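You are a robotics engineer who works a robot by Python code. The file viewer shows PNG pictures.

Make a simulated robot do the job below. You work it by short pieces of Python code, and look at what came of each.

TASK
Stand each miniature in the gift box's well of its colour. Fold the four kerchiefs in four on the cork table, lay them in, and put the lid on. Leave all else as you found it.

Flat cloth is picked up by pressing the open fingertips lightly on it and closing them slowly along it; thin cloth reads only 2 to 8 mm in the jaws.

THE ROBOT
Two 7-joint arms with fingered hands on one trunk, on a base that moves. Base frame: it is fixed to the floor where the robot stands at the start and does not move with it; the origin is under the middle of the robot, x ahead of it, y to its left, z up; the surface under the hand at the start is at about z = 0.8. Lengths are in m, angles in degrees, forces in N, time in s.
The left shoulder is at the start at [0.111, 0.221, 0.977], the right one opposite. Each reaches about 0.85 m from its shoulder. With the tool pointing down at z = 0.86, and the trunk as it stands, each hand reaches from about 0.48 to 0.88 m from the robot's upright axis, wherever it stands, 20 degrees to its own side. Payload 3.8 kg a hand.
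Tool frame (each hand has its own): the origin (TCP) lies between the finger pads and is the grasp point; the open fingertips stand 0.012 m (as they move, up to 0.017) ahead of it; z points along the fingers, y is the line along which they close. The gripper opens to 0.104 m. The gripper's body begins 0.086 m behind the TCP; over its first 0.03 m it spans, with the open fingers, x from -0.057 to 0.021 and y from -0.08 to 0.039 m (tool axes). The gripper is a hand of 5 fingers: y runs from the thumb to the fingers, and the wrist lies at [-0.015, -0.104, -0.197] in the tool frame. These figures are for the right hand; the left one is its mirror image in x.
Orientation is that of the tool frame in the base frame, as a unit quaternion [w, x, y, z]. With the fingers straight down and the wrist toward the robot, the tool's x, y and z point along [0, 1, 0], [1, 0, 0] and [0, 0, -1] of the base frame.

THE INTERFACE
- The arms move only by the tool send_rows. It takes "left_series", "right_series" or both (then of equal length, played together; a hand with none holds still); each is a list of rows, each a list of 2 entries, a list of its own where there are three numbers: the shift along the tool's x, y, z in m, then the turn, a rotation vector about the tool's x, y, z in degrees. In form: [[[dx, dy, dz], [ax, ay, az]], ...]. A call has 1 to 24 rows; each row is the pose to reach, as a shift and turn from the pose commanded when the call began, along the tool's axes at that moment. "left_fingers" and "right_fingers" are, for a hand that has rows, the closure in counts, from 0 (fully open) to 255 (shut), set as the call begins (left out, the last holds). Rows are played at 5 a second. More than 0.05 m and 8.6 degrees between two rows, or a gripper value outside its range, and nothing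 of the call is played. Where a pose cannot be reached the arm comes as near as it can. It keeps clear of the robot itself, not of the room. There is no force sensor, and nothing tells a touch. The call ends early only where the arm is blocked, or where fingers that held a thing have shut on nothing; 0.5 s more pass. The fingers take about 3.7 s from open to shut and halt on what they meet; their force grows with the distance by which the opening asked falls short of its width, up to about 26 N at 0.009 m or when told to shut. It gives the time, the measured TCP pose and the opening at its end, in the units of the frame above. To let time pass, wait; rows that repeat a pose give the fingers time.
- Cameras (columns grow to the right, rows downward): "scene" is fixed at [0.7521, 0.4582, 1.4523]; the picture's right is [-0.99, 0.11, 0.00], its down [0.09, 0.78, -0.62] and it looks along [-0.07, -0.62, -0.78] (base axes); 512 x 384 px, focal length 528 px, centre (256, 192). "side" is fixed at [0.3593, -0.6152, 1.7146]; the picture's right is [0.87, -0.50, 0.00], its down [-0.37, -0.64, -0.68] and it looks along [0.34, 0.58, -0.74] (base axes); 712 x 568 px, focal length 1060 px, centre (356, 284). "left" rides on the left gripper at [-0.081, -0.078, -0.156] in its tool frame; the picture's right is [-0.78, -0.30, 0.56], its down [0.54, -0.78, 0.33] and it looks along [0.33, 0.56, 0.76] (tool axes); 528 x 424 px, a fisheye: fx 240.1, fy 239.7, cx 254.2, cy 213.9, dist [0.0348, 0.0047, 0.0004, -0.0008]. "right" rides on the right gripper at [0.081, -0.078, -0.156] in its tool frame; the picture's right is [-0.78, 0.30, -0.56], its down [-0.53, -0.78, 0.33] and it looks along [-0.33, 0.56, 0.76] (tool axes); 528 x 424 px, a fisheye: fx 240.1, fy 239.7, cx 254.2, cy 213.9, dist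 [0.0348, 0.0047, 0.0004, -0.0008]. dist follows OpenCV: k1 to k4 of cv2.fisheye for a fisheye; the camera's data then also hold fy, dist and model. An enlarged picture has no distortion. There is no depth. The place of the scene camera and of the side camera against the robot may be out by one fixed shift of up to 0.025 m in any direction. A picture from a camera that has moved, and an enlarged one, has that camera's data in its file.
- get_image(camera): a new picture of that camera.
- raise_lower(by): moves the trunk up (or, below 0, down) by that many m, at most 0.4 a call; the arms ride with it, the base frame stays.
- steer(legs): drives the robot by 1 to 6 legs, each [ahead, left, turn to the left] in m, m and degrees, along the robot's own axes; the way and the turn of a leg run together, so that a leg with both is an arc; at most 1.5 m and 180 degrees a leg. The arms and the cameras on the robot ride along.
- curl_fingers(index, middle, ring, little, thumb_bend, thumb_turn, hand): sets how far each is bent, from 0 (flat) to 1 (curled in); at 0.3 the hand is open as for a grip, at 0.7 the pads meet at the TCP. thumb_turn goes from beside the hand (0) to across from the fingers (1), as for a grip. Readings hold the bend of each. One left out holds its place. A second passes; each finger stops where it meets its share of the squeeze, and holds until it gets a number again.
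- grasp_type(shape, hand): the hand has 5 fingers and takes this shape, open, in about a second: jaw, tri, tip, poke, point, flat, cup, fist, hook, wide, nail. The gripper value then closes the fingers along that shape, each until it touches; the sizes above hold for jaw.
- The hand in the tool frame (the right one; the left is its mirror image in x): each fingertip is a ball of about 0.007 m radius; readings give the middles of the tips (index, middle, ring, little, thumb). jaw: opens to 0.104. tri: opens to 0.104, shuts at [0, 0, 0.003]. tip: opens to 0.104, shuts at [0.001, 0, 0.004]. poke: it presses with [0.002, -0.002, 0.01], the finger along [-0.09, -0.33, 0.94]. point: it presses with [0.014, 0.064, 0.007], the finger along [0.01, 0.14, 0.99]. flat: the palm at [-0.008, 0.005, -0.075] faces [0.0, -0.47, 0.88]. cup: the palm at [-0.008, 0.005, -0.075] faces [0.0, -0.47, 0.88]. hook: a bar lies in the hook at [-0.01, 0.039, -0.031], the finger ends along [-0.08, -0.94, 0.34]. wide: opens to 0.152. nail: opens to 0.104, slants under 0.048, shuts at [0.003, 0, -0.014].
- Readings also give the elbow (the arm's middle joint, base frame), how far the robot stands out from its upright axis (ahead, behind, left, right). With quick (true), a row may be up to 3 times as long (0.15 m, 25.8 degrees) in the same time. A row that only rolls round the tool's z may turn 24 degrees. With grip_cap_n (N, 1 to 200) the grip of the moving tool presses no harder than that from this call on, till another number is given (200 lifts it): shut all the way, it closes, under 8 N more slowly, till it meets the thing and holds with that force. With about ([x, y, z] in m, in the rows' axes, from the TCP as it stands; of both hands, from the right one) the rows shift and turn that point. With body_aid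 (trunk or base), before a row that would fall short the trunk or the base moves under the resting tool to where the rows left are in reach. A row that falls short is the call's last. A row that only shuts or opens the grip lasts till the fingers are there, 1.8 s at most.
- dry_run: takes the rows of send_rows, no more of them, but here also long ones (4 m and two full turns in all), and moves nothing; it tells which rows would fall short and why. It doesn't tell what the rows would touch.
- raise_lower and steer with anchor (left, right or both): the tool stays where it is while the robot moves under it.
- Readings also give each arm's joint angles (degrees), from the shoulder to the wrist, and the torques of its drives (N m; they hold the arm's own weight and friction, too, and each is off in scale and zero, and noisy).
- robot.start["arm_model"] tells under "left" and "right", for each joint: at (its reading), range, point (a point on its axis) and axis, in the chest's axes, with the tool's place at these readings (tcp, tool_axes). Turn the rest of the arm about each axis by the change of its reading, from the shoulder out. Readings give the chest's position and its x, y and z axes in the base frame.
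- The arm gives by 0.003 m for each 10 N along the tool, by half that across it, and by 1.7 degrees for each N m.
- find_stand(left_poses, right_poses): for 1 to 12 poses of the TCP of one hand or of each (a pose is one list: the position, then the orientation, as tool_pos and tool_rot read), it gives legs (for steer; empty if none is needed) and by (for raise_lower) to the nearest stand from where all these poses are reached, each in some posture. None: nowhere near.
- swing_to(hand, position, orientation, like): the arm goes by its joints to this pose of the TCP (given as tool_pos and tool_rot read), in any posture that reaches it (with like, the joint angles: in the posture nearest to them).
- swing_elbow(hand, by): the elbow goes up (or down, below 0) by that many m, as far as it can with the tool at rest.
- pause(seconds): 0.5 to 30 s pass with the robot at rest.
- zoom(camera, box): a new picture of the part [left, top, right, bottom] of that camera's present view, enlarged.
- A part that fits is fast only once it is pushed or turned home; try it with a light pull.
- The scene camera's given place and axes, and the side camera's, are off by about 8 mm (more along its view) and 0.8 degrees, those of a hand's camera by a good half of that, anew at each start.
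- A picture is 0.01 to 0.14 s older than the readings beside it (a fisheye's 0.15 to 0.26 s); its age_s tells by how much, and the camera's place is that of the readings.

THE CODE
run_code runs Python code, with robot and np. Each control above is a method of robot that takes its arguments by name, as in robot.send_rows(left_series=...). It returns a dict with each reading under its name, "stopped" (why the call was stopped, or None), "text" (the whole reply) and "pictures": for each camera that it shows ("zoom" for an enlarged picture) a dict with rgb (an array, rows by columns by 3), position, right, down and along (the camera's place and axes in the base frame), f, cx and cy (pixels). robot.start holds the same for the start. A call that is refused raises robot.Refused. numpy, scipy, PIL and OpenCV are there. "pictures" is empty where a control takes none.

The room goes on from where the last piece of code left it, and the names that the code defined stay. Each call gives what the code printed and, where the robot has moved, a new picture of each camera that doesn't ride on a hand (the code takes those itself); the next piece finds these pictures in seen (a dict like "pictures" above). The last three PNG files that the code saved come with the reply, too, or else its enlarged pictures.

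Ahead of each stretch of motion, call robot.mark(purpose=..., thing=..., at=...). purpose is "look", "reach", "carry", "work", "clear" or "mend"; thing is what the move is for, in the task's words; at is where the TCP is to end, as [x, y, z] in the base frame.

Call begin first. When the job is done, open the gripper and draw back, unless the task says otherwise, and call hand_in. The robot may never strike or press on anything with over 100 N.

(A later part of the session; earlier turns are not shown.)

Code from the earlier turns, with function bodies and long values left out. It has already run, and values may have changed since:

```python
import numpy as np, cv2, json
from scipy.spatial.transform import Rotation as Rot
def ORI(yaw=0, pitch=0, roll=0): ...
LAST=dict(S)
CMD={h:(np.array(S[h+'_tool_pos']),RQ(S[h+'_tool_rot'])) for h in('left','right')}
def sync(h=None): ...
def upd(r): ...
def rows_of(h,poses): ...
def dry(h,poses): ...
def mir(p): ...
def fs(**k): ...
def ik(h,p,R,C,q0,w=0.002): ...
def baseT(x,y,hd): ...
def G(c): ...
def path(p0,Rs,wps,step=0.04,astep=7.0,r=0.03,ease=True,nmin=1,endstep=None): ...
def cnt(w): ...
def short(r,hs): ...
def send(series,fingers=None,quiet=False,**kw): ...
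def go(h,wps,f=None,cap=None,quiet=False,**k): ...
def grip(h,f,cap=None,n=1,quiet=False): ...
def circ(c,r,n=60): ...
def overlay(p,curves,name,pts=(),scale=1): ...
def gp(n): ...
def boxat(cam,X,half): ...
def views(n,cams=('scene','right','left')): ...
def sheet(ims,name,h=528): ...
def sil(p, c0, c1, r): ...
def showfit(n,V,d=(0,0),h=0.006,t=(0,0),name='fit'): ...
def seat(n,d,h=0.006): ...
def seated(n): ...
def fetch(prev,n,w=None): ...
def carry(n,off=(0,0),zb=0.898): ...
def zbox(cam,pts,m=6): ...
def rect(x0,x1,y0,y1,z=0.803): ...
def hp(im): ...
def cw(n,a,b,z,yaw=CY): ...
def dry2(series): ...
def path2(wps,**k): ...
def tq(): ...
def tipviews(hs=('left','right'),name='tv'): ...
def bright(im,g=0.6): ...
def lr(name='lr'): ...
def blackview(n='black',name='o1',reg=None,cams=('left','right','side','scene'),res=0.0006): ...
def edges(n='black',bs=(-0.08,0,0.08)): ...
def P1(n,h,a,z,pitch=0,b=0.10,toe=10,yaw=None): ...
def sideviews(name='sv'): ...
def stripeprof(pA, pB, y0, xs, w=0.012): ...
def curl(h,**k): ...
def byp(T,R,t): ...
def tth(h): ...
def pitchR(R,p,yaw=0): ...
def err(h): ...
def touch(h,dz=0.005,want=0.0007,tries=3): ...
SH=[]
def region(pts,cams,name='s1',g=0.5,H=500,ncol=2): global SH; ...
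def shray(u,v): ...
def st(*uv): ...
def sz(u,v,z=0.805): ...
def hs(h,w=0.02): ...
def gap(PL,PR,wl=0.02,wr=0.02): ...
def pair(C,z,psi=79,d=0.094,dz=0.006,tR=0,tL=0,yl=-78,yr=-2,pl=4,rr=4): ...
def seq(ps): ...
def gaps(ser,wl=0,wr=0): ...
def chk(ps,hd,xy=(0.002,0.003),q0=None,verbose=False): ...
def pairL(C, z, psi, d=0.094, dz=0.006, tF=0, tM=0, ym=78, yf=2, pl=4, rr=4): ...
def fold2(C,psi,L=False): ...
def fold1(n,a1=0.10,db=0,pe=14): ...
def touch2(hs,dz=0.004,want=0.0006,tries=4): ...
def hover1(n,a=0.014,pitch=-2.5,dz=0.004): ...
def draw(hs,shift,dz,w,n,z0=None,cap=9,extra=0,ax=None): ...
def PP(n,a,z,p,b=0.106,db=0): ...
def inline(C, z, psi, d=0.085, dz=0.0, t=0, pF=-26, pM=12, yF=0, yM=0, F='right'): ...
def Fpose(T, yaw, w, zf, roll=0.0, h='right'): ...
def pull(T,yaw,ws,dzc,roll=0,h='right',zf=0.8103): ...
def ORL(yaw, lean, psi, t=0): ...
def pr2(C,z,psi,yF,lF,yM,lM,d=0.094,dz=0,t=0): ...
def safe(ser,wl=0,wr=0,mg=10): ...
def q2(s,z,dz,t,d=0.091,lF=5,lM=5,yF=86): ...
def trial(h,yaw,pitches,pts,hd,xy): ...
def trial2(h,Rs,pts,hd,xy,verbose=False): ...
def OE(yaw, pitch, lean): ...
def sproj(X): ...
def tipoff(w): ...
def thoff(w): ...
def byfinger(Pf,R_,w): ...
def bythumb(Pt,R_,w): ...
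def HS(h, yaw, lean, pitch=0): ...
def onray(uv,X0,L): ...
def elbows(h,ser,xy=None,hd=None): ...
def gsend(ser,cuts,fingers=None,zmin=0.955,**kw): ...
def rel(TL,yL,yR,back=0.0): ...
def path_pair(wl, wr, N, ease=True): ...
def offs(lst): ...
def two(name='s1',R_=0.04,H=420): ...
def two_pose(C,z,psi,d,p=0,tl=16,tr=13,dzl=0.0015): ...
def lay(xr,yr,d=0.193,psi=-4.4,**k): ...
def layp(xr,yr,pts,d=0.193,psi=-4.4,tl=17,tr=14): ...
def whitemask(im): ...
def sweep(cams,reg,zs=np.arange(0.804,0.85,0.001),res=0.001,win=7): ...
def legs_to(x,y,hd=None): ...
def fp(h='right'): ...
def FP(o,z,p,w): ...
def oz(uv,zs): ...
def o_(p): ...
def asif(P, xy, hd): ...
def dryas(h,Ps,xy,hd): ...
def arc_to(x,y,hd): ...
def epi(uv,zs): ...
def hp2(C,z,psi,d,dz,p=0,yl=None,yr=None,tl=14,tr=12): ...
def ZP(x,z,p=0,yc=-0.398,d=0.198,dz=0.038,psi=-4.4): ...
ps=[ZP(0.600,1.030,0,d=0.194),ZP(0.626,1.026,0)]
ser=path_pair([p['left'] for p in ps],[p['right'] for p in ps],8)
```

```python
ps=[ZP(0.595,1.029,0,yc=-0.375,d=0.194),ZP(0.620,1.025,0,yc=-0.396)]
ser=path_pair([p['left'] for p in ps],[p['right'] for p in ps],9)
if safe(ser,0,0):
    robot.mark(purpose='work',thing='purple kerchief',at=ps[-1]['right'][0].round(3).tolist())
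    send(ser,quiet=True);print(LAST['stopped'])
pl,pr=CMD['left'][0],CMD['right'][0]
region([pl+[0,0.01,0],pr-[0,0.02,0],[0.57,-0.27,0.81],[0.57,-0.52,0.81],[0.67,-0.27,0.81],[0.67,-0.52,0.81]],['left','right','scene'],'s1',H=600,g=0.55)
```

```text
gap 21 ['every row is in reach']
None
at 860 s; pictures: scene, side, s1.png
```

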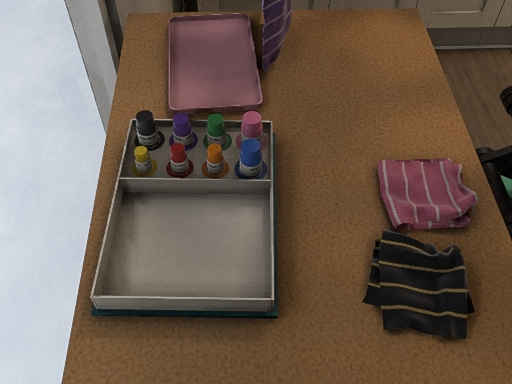

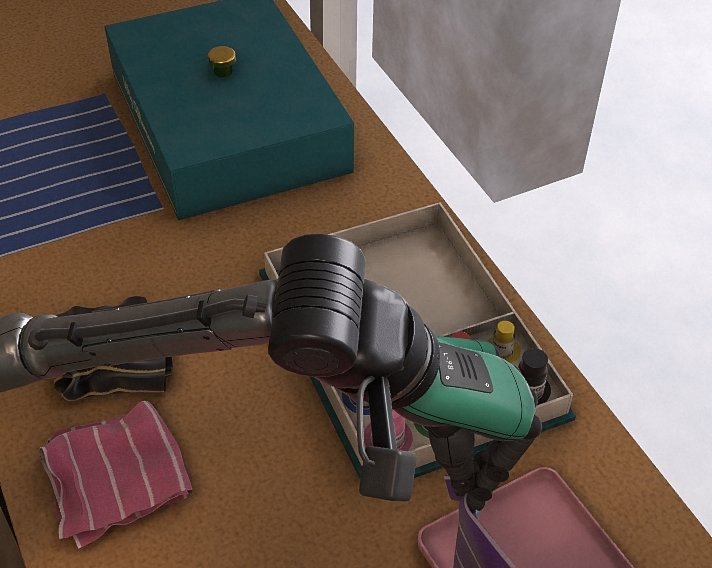

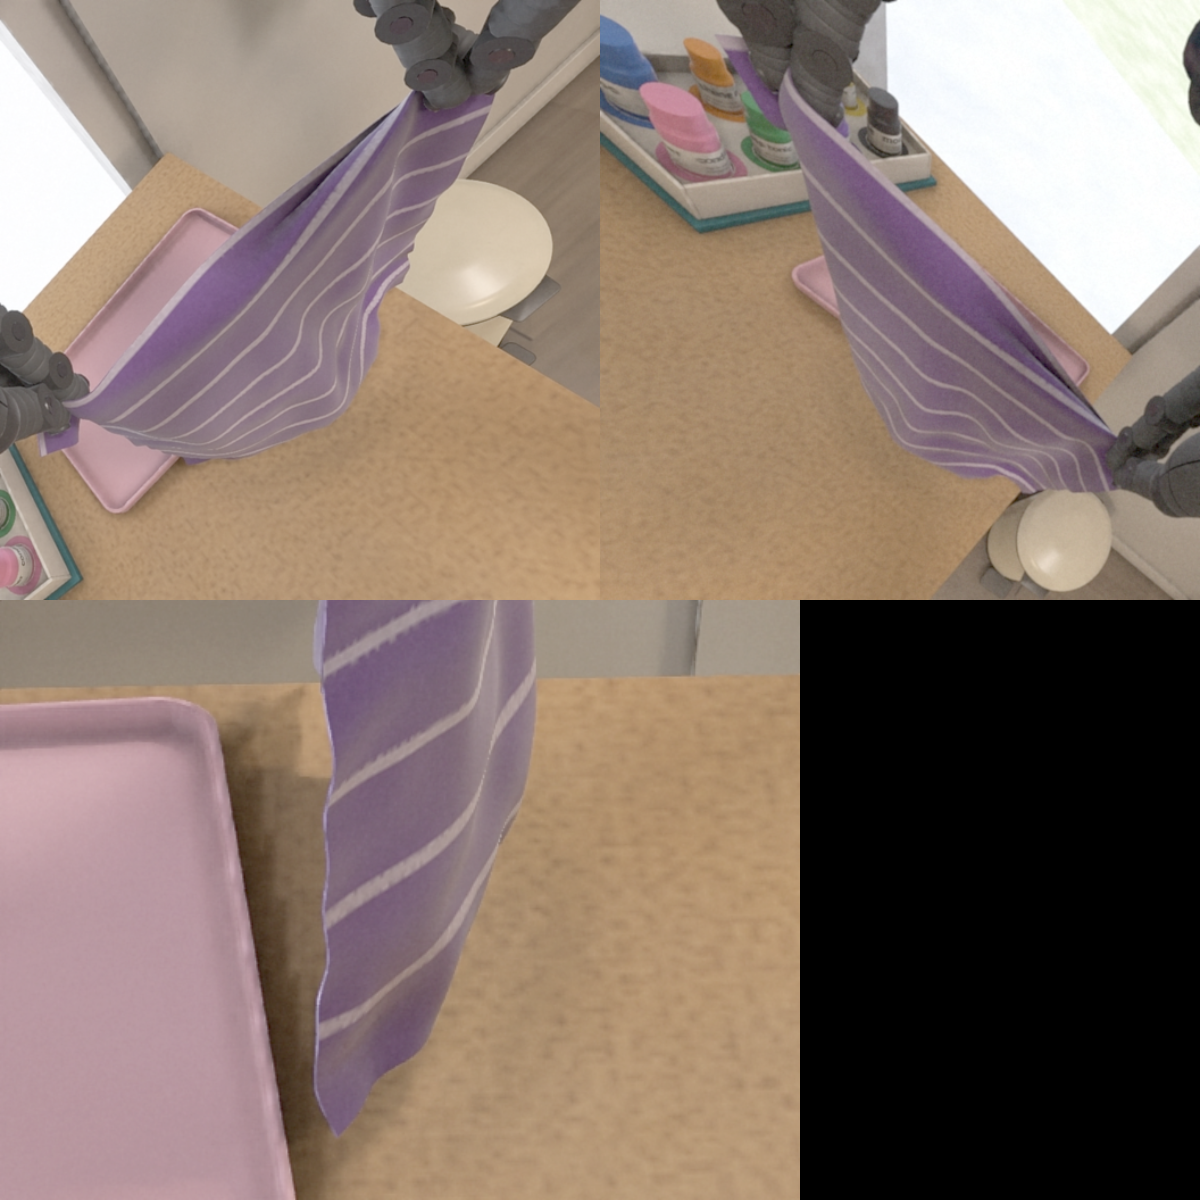

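```python
ps=[ZP(0.609,1.007,1,yc=-0.396),ZP(0.576,0.977,3,yc=-0.396),ZP(0.538,0.943,4,yc=-0.396)]
ser=path_pair([p['left'] for p in ps],[p['right'] for p in ps],10)
if safe(ser,0,0):
    robot.mark(purpose='work',thing='purple kerchief',at=[0.48,-0.49,0.89])
    send(ser,quiet=True);print(LAST['stopped'])
pl,pr=CMD['left'][0],CMD['right'][0]
region([pl+[0,0.01,0],pr-[0,0.02,0],[0.52,-0.26,0.81],[0.52,-0.52,0.81],[0.66,-0.26,0.81],[0.66,-0.52,0.81]],['left','right','scene'],'s1',H=600,g=0.55)
```

```text
gap 28 ['every row is in reach']
None
at 864 s; pictures: scene, side, s1.png
```

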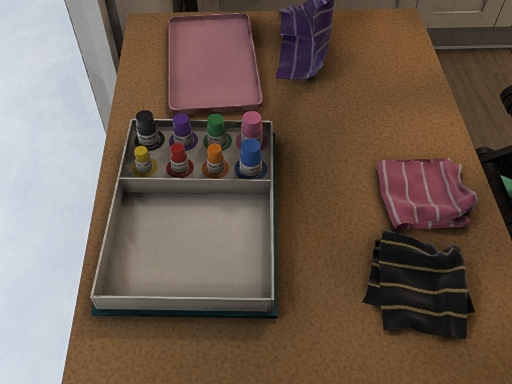

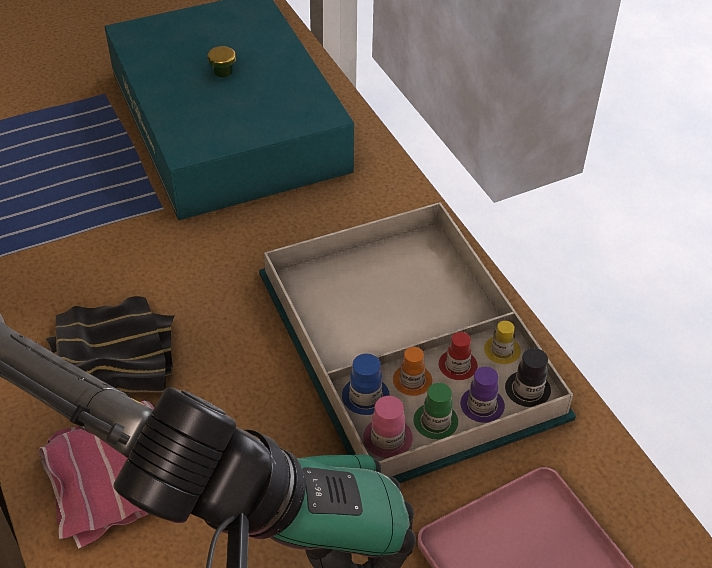

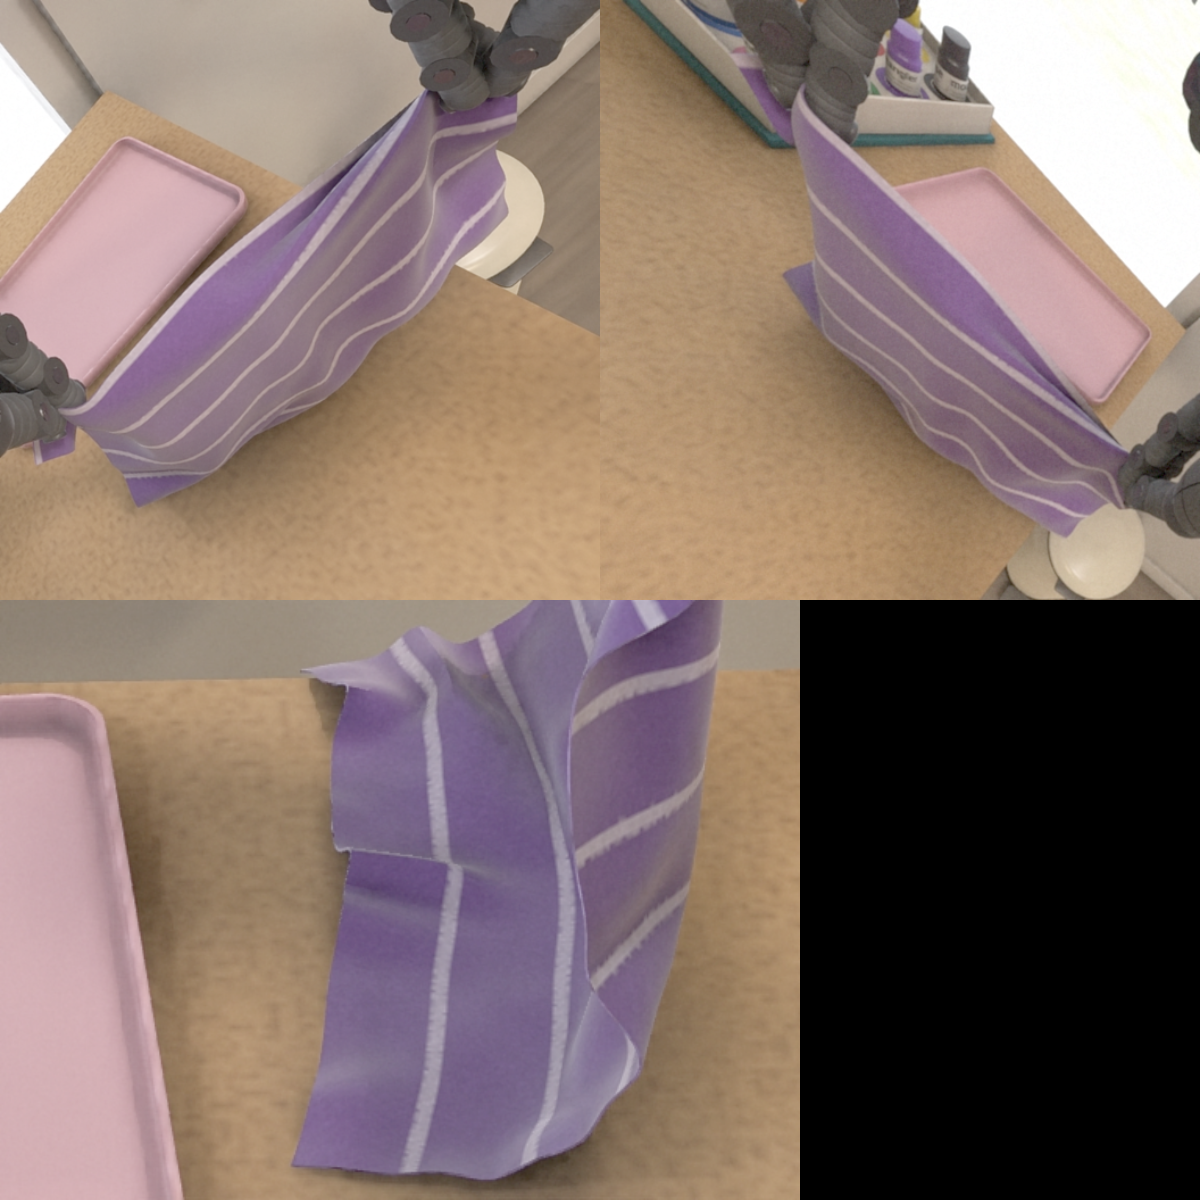

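```python
print('LB',sz(293,1165),st((293,1165),(137,506),(783,273)),'pleat',sz(345,850),'R',sz(345,690),sz(303,670,0.815),'s1',sz(410,1170),sz(452,880),sz(430,700))
ps=[ZP(0.503,0.912,5,yc=-0.396,d=0.199),ZP(0.478,0.893,5,yc=-0.396,d=0.20)]
ser=path_pair([p['left'] for p in ps],[p['right'] for p in ps],7)
if safe(ser,0,0):
    send(ser,quiet=True);print(LAST['stopped'],LAST['right_elbow'],LAST['left_elbow'])
pl,pr=CMD['left'][0],CMD['right'][0]
region([pl+[0,0.01,0],pr-[0,0.02,0],[0.46,-0.25,0.81],[0.46,-0.52,0.81],[0.64,-0.25,0.81],[0.64,-0.52,0.81]],['left','right','scene'],'s1',H=600,g=0.55)
blackview('purple','o1',reg=(0.42,0.68,-0.54,-0.22),cams=('scene','left'),res=0.0005)
```

```text
LB [ 0.6287 -0.2752  0.805 ] (array([ 0.5886, -0.2469,  0.8082]), [np.float64(45.6), np.float64(24.0), np.float64(24.3)]) pleat [ 0.5978 -0.4019  0.805 ] R [ 0.5874 -0.4755  0.805 ] [ 0.6003 -0.4712  0.815 ] s1 [ 0.6001 -0.2702  0.805 ] [ 0.5712 -0.3858  0.805 ] [ 0.5644 -0.4682  0.805 ]
gap 28 ['every row is in reach']
None [0.116, -0.7441, 1.038] [0.2769, 0.072, 1.1108]
at 866 s; pictures: scene, side, s1.png, o1.png
```

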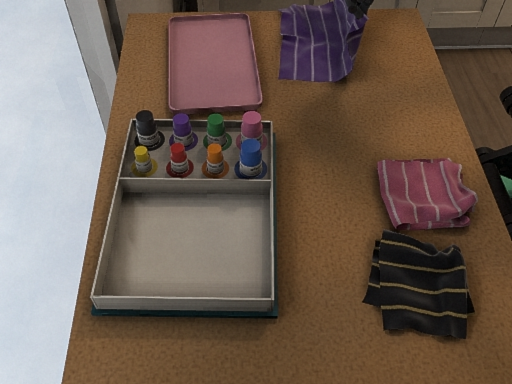

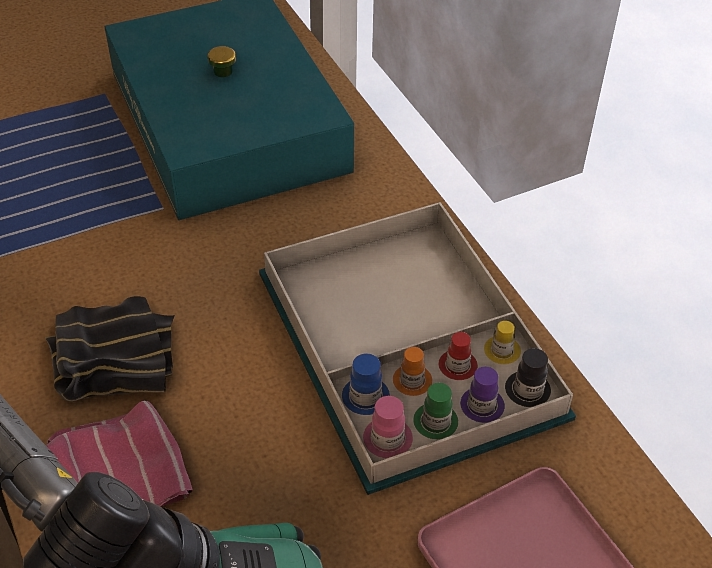

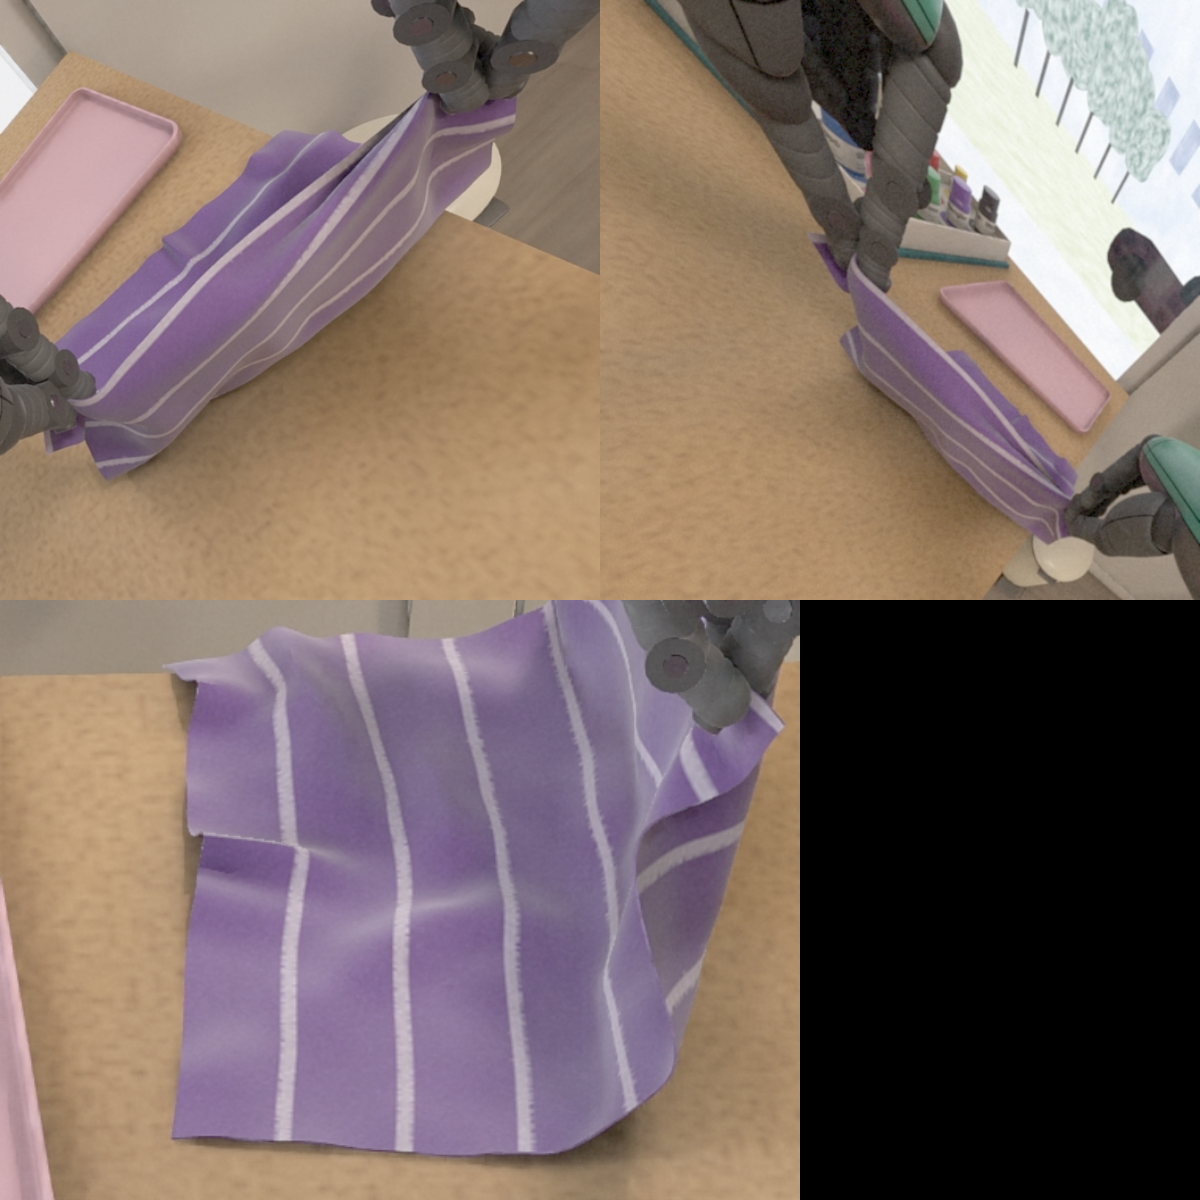

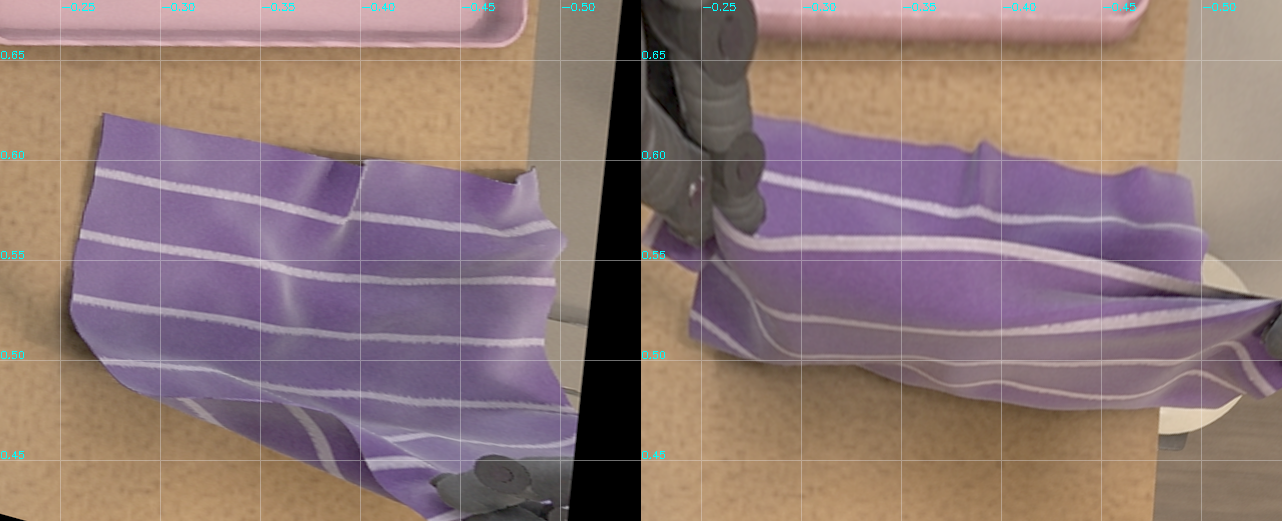

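```python
ps=[ZP(0.476,0.890,4,yc=-0.412,d=0.199),ZP(0.480,0.886,2,yc=-0.420,d=0.198)]
ser=path_pair([p['left'] for p in ps],[p['right'] for p in ps],5)
if safe(ser,0,0):
    send(ser,quiet=True);print(LAST['stopped'])
blackview('purple','o1',reg=(0.42,0.68,-0.54,-0.22),cams=('scene','left'),res=0.0005)
```

```text
gap 28 ['every row is in reach']
None
at 867 s; pictures: scene, side, o1.png
```

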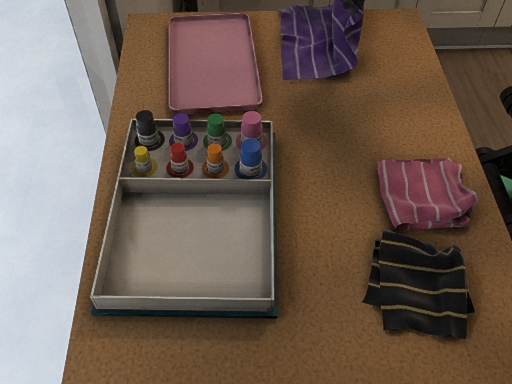

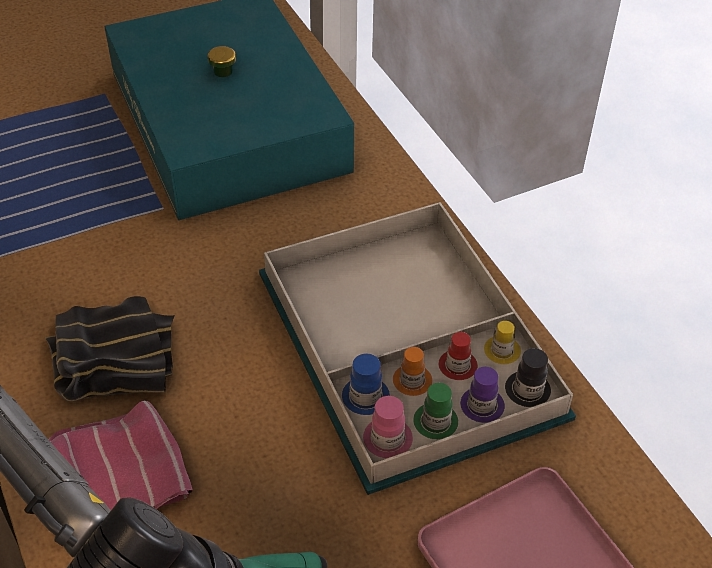

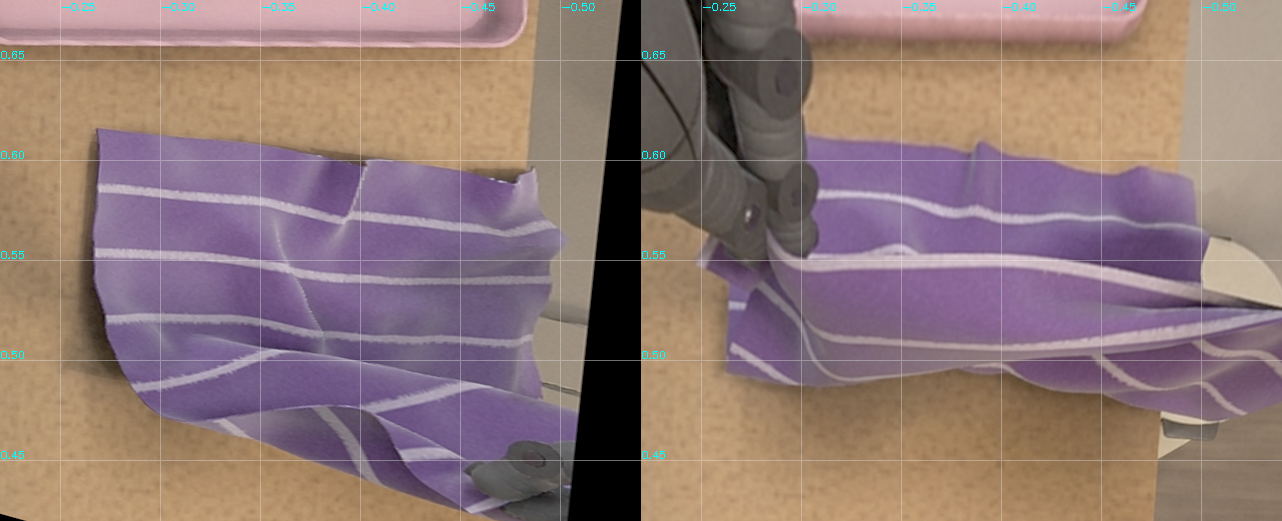

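```python
ps=[ZP(0.538,0.943,3,yc=-0.410),ZP(0.592,0.993,1,yc=-0.408),ZP(0.600,0.999,1,yc=-0.418)]
ser=path_pair([p['left'] for p in ps],[p['right'] for p in ps],11)
if safe(ser,0,0):
    robot.mark(purpose='mend',thing='purple kerchief',at=[0.49,-0.505,0.89])
    send(ser,quiet=True);print(LAST['stopped'])
pl,pr=CMD['left'][0],CMD['right'][0]
region([[0.56,-0.26,0.81],[0.56,-0.53,0.81],[0.66,-0.26,0.81],[0.66,-0.53,0.81],[0.56,-0.3,0.9],[0.56,-0.52,0.9]],['left','right','scene'],'s1',H=600,g=0.55)
```

```text
gap 28 ['every row is in reach']
None
at 870 s; pictures: scene, side, s1.png
```

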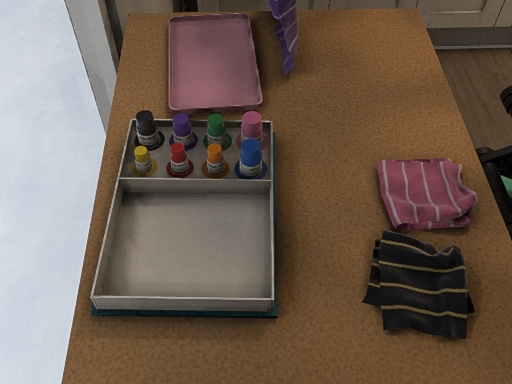

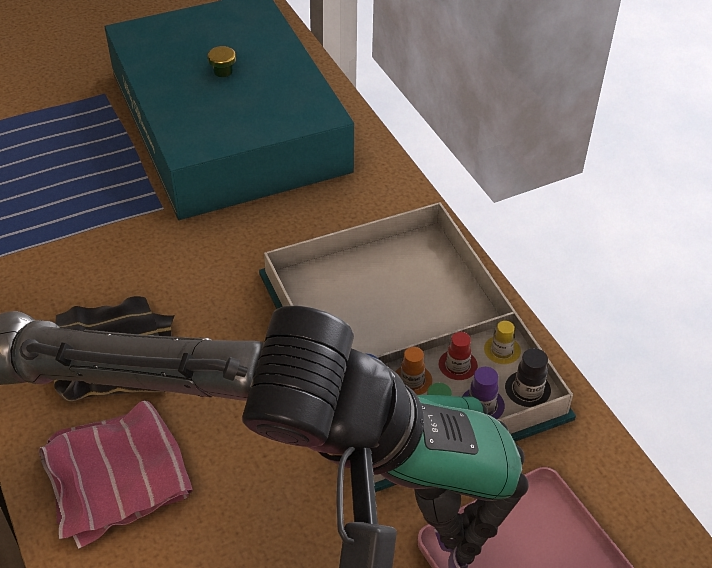

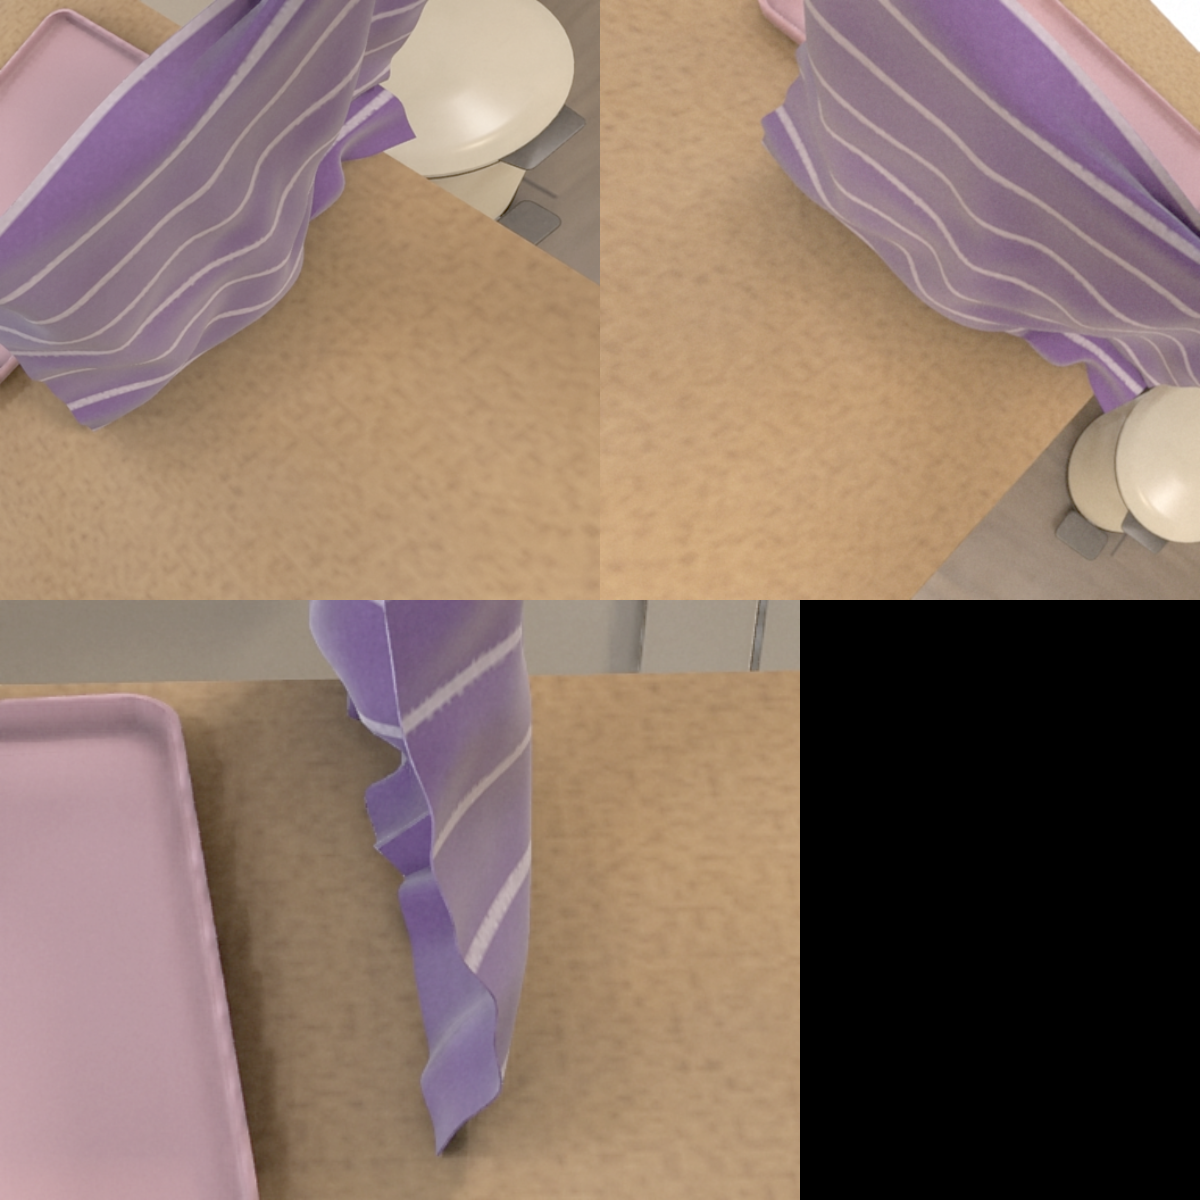

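```python
ps=[ZP(0.612,1.022,0,yc=-0.412,d=0.199),ZP(0.630,1.027,0,yc=-0.409,d=0.20)]
ser=path_pair([p['left'] for p in ps],[p['right'] for p in ps],6)
if safe(ser,0,0):
    send(ser,quiet=True);print(LAST['stopped'])
region([[0.57,-0.26,0.81],[0.57,-0.53,0.81],[0.68,-0.26,0.81],[0.68,-0.53,0.81],[0.58,-0.3,0.9],[0.58,-0.52,0.9]],['left','right','scene'],'s1',H=600,g=0.55)
```

```text
gap 28 ['every row is in reach']
None
at 873 s; pictures: scene, side, s1.png
```

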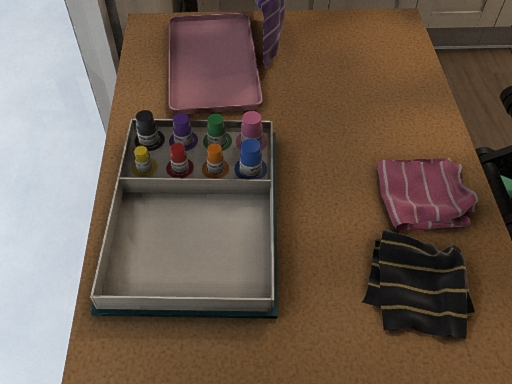

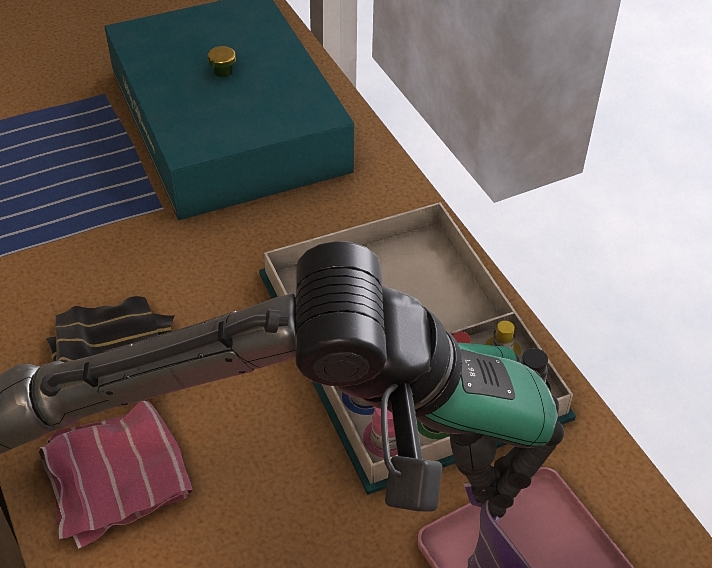

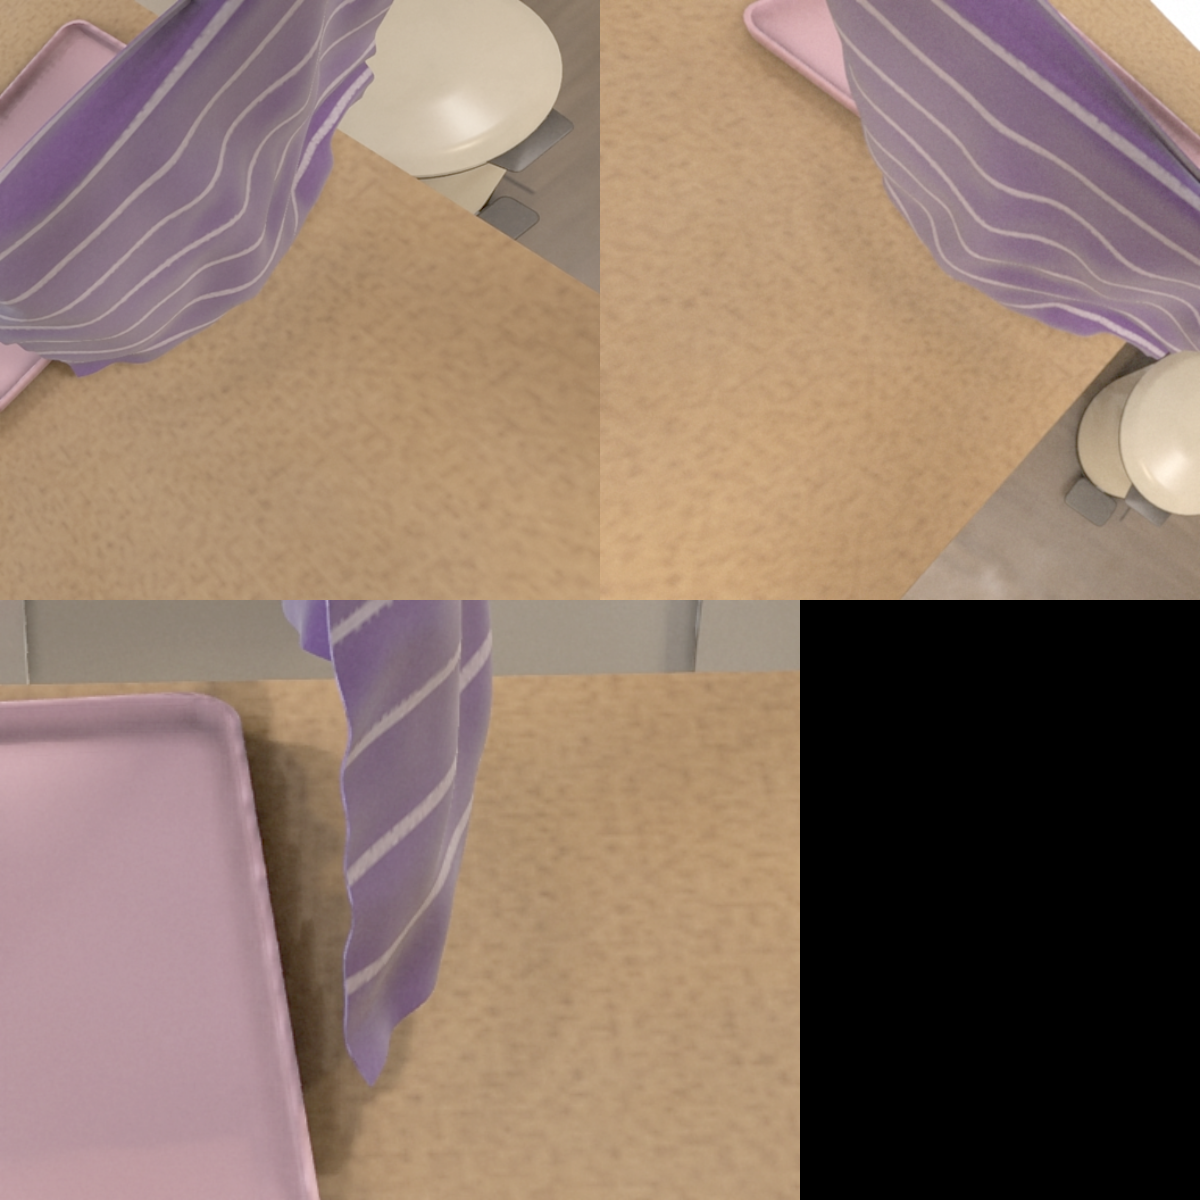

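```python
ps=[ZP(0.619,1.008,1,yc=-0.409,d=0.2),ZP(0.586,0.978,3,yc=-0.409,d=0.2),ZP(0.548,0.944,4,yc=-0.409,d=0.2),ZP(0.513,0.913,5,yc=-0.409,d=0.2)]
ser=path_pair([p['left'] for p in ps],[p['right'] for p in ps],13)
if safe(ser,0,0):
    robot.mark(purpose='work',thing='purple kerchief',at=[0.49,-0.505,0.89])
    send(ser,quiet=True);print(LAST['stopped'])
pl,pr=CMD['left'][0],CMD['right'][0]
region([pl+[0,0.01,0],pr-[0,0.02,0],[0.48,-0.26,0.81],[0.48,-0.53,0.81],[0.65,-0.26,0.81],[0.65,-0.53,0.81]],['left','right','scene'],'s1',H=600,g=0.55)
blackview('purple','o1',reg=(0.42,0.68,-0.54,-0.22),cams=('scene','left'),res=0.0005)
```

```text
gap 30 ['every row is in reach']
None
at 877 s; pictures: scene, side, s1.png, o1.png
```

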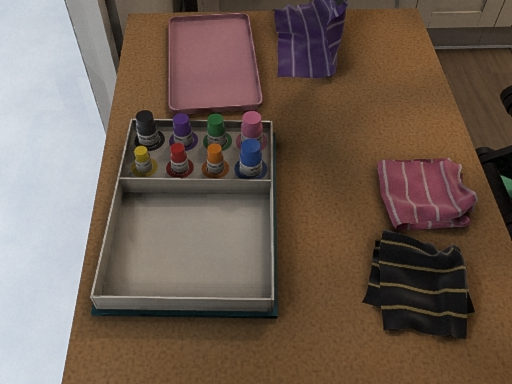

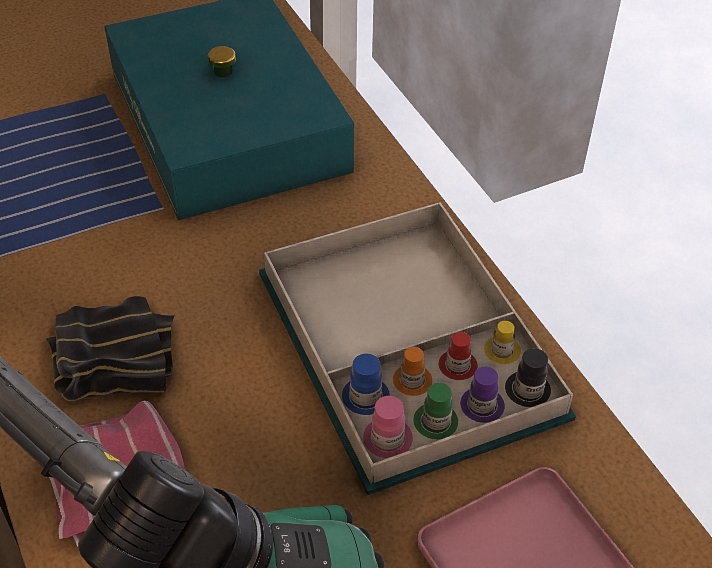

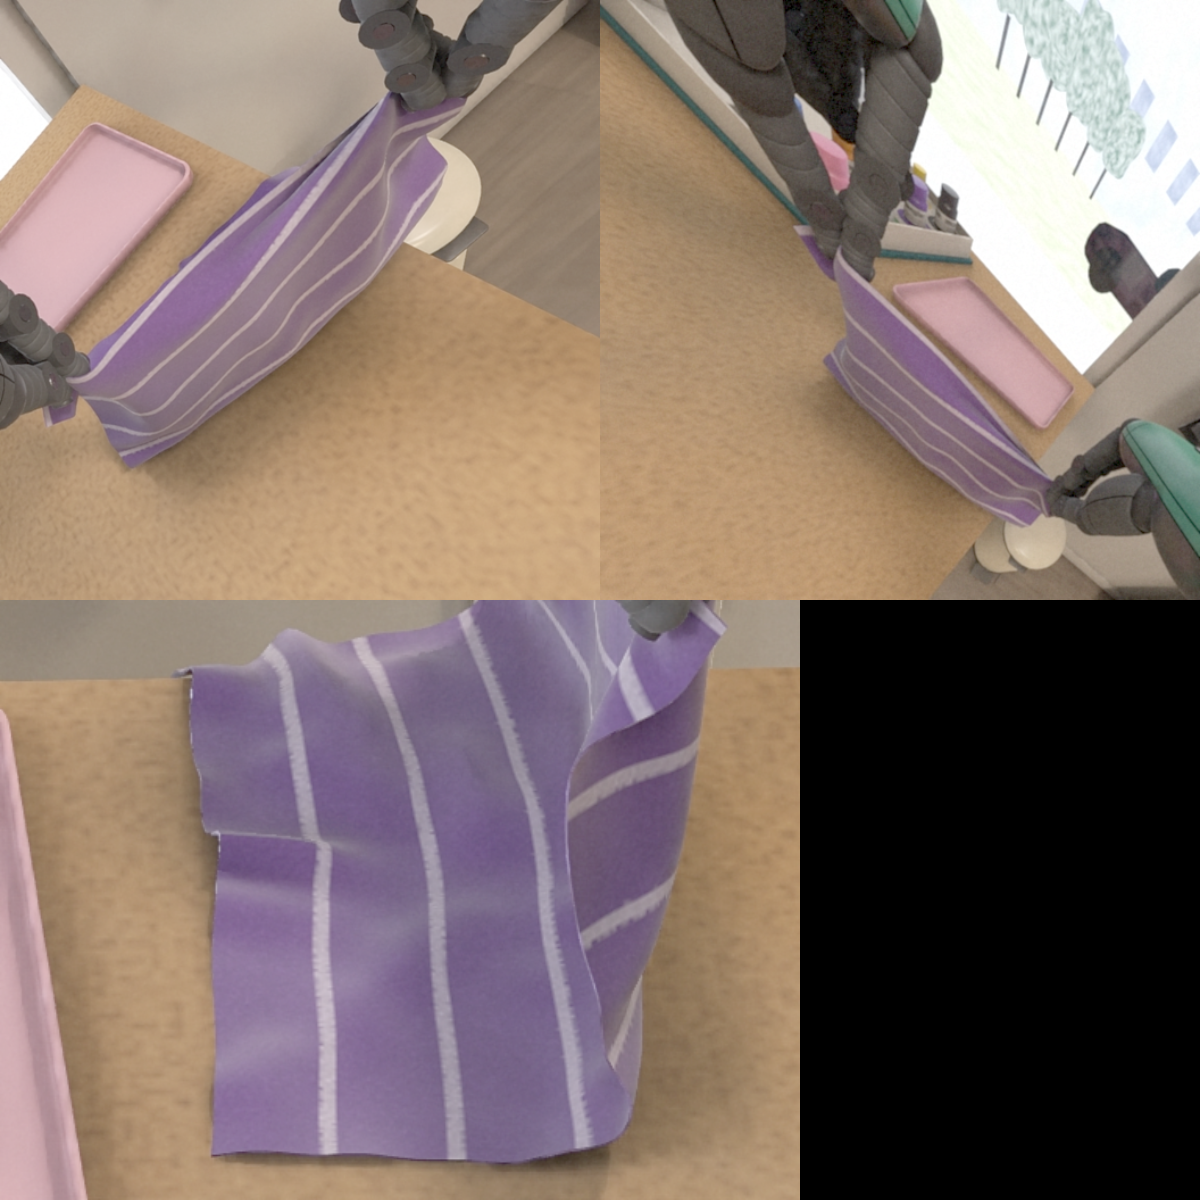

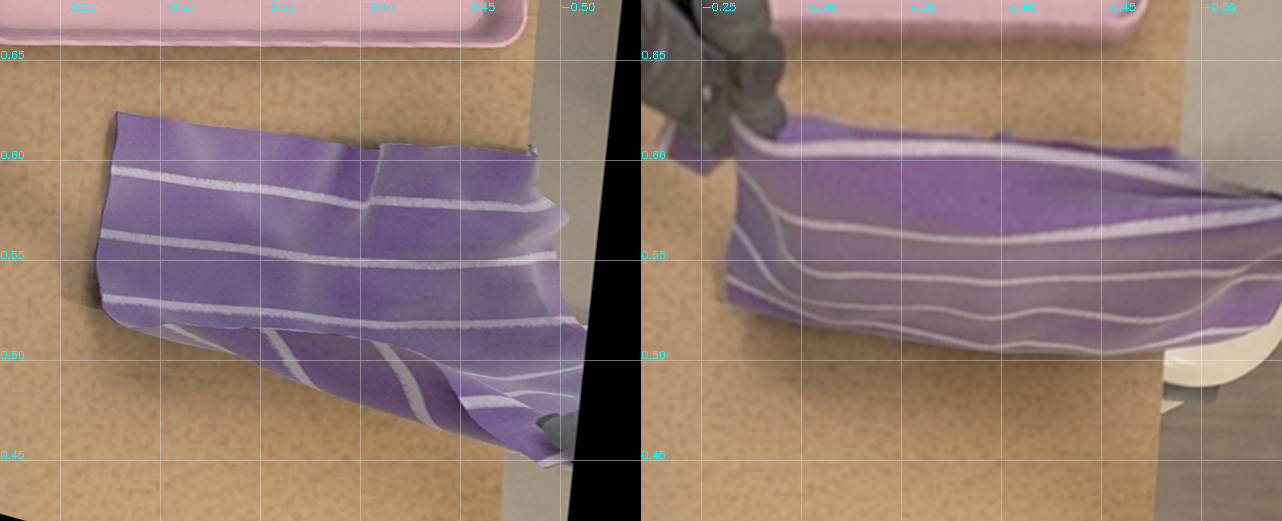

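```python
def LR(l,r,p,pr=None,tl=14,tr=12,psi=-4.4):
    f=lambda p_,t: Rot.from_euler('z',psi,degrees=True)*Rot.from_euler('y',-p_,degrees=True)*ORI(t)
    return {'left':(np.array(l,float),f(p,-tl)),'right':(np.array(r,float),f(p if pr is None else pr,tr))}
ps=[ZP(0.494,0.892,4,yc=-0.409,d=0.2),LR((0.538,-0.305,0.908),(0.510,-0.504,0.877),-4,-2),LR((0.586,-0.305,0.866),(0.546,-0.503,0.854),-12,-5)]
ser=path_pair([p['left'] for p in ps],[p['right'] for p in ps],12)
print([round(np.linalg.norm(a[0]-b[0]),3) for a,b in zip(ser['left'],ser['right'])])
if safe(ser,0,0):
    robot.mark(purpose='work',thing='purple kerchief',at=[0.56,-0.503,0.824])
    send(ser,quiet=True);print(LAST['stopped'],LAST['right_elbow'],LAST['left_elbow'])
region([[0.47,-0.26,0.81],[0.47,-0.53,0.81],[0.65,-0.26,0.81],[0.65,-0.53,0.81],[0.58,-0.29,0.88],[0.55,-0.52,0.87]],['left','right','scene'],'s1',H=600,g=0.55)
```

```text
[np.float64(0.204), np.float64(0.204), np.float64(0.204), np.float64(0.204), np.float64(0.203), np.float64(0.203), np.float64(0.203), np.float64(0.203), np.float64(0.203), np.float64(0.203), np.float64(0.202), np.float64(0.202)]
gap 30 ['every row is in reach']
None [0.1801, -0.706, 1.048] [0.3189, -0.009, 1.0581]
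at 880 s; pictures: scene, side, s1.png
```

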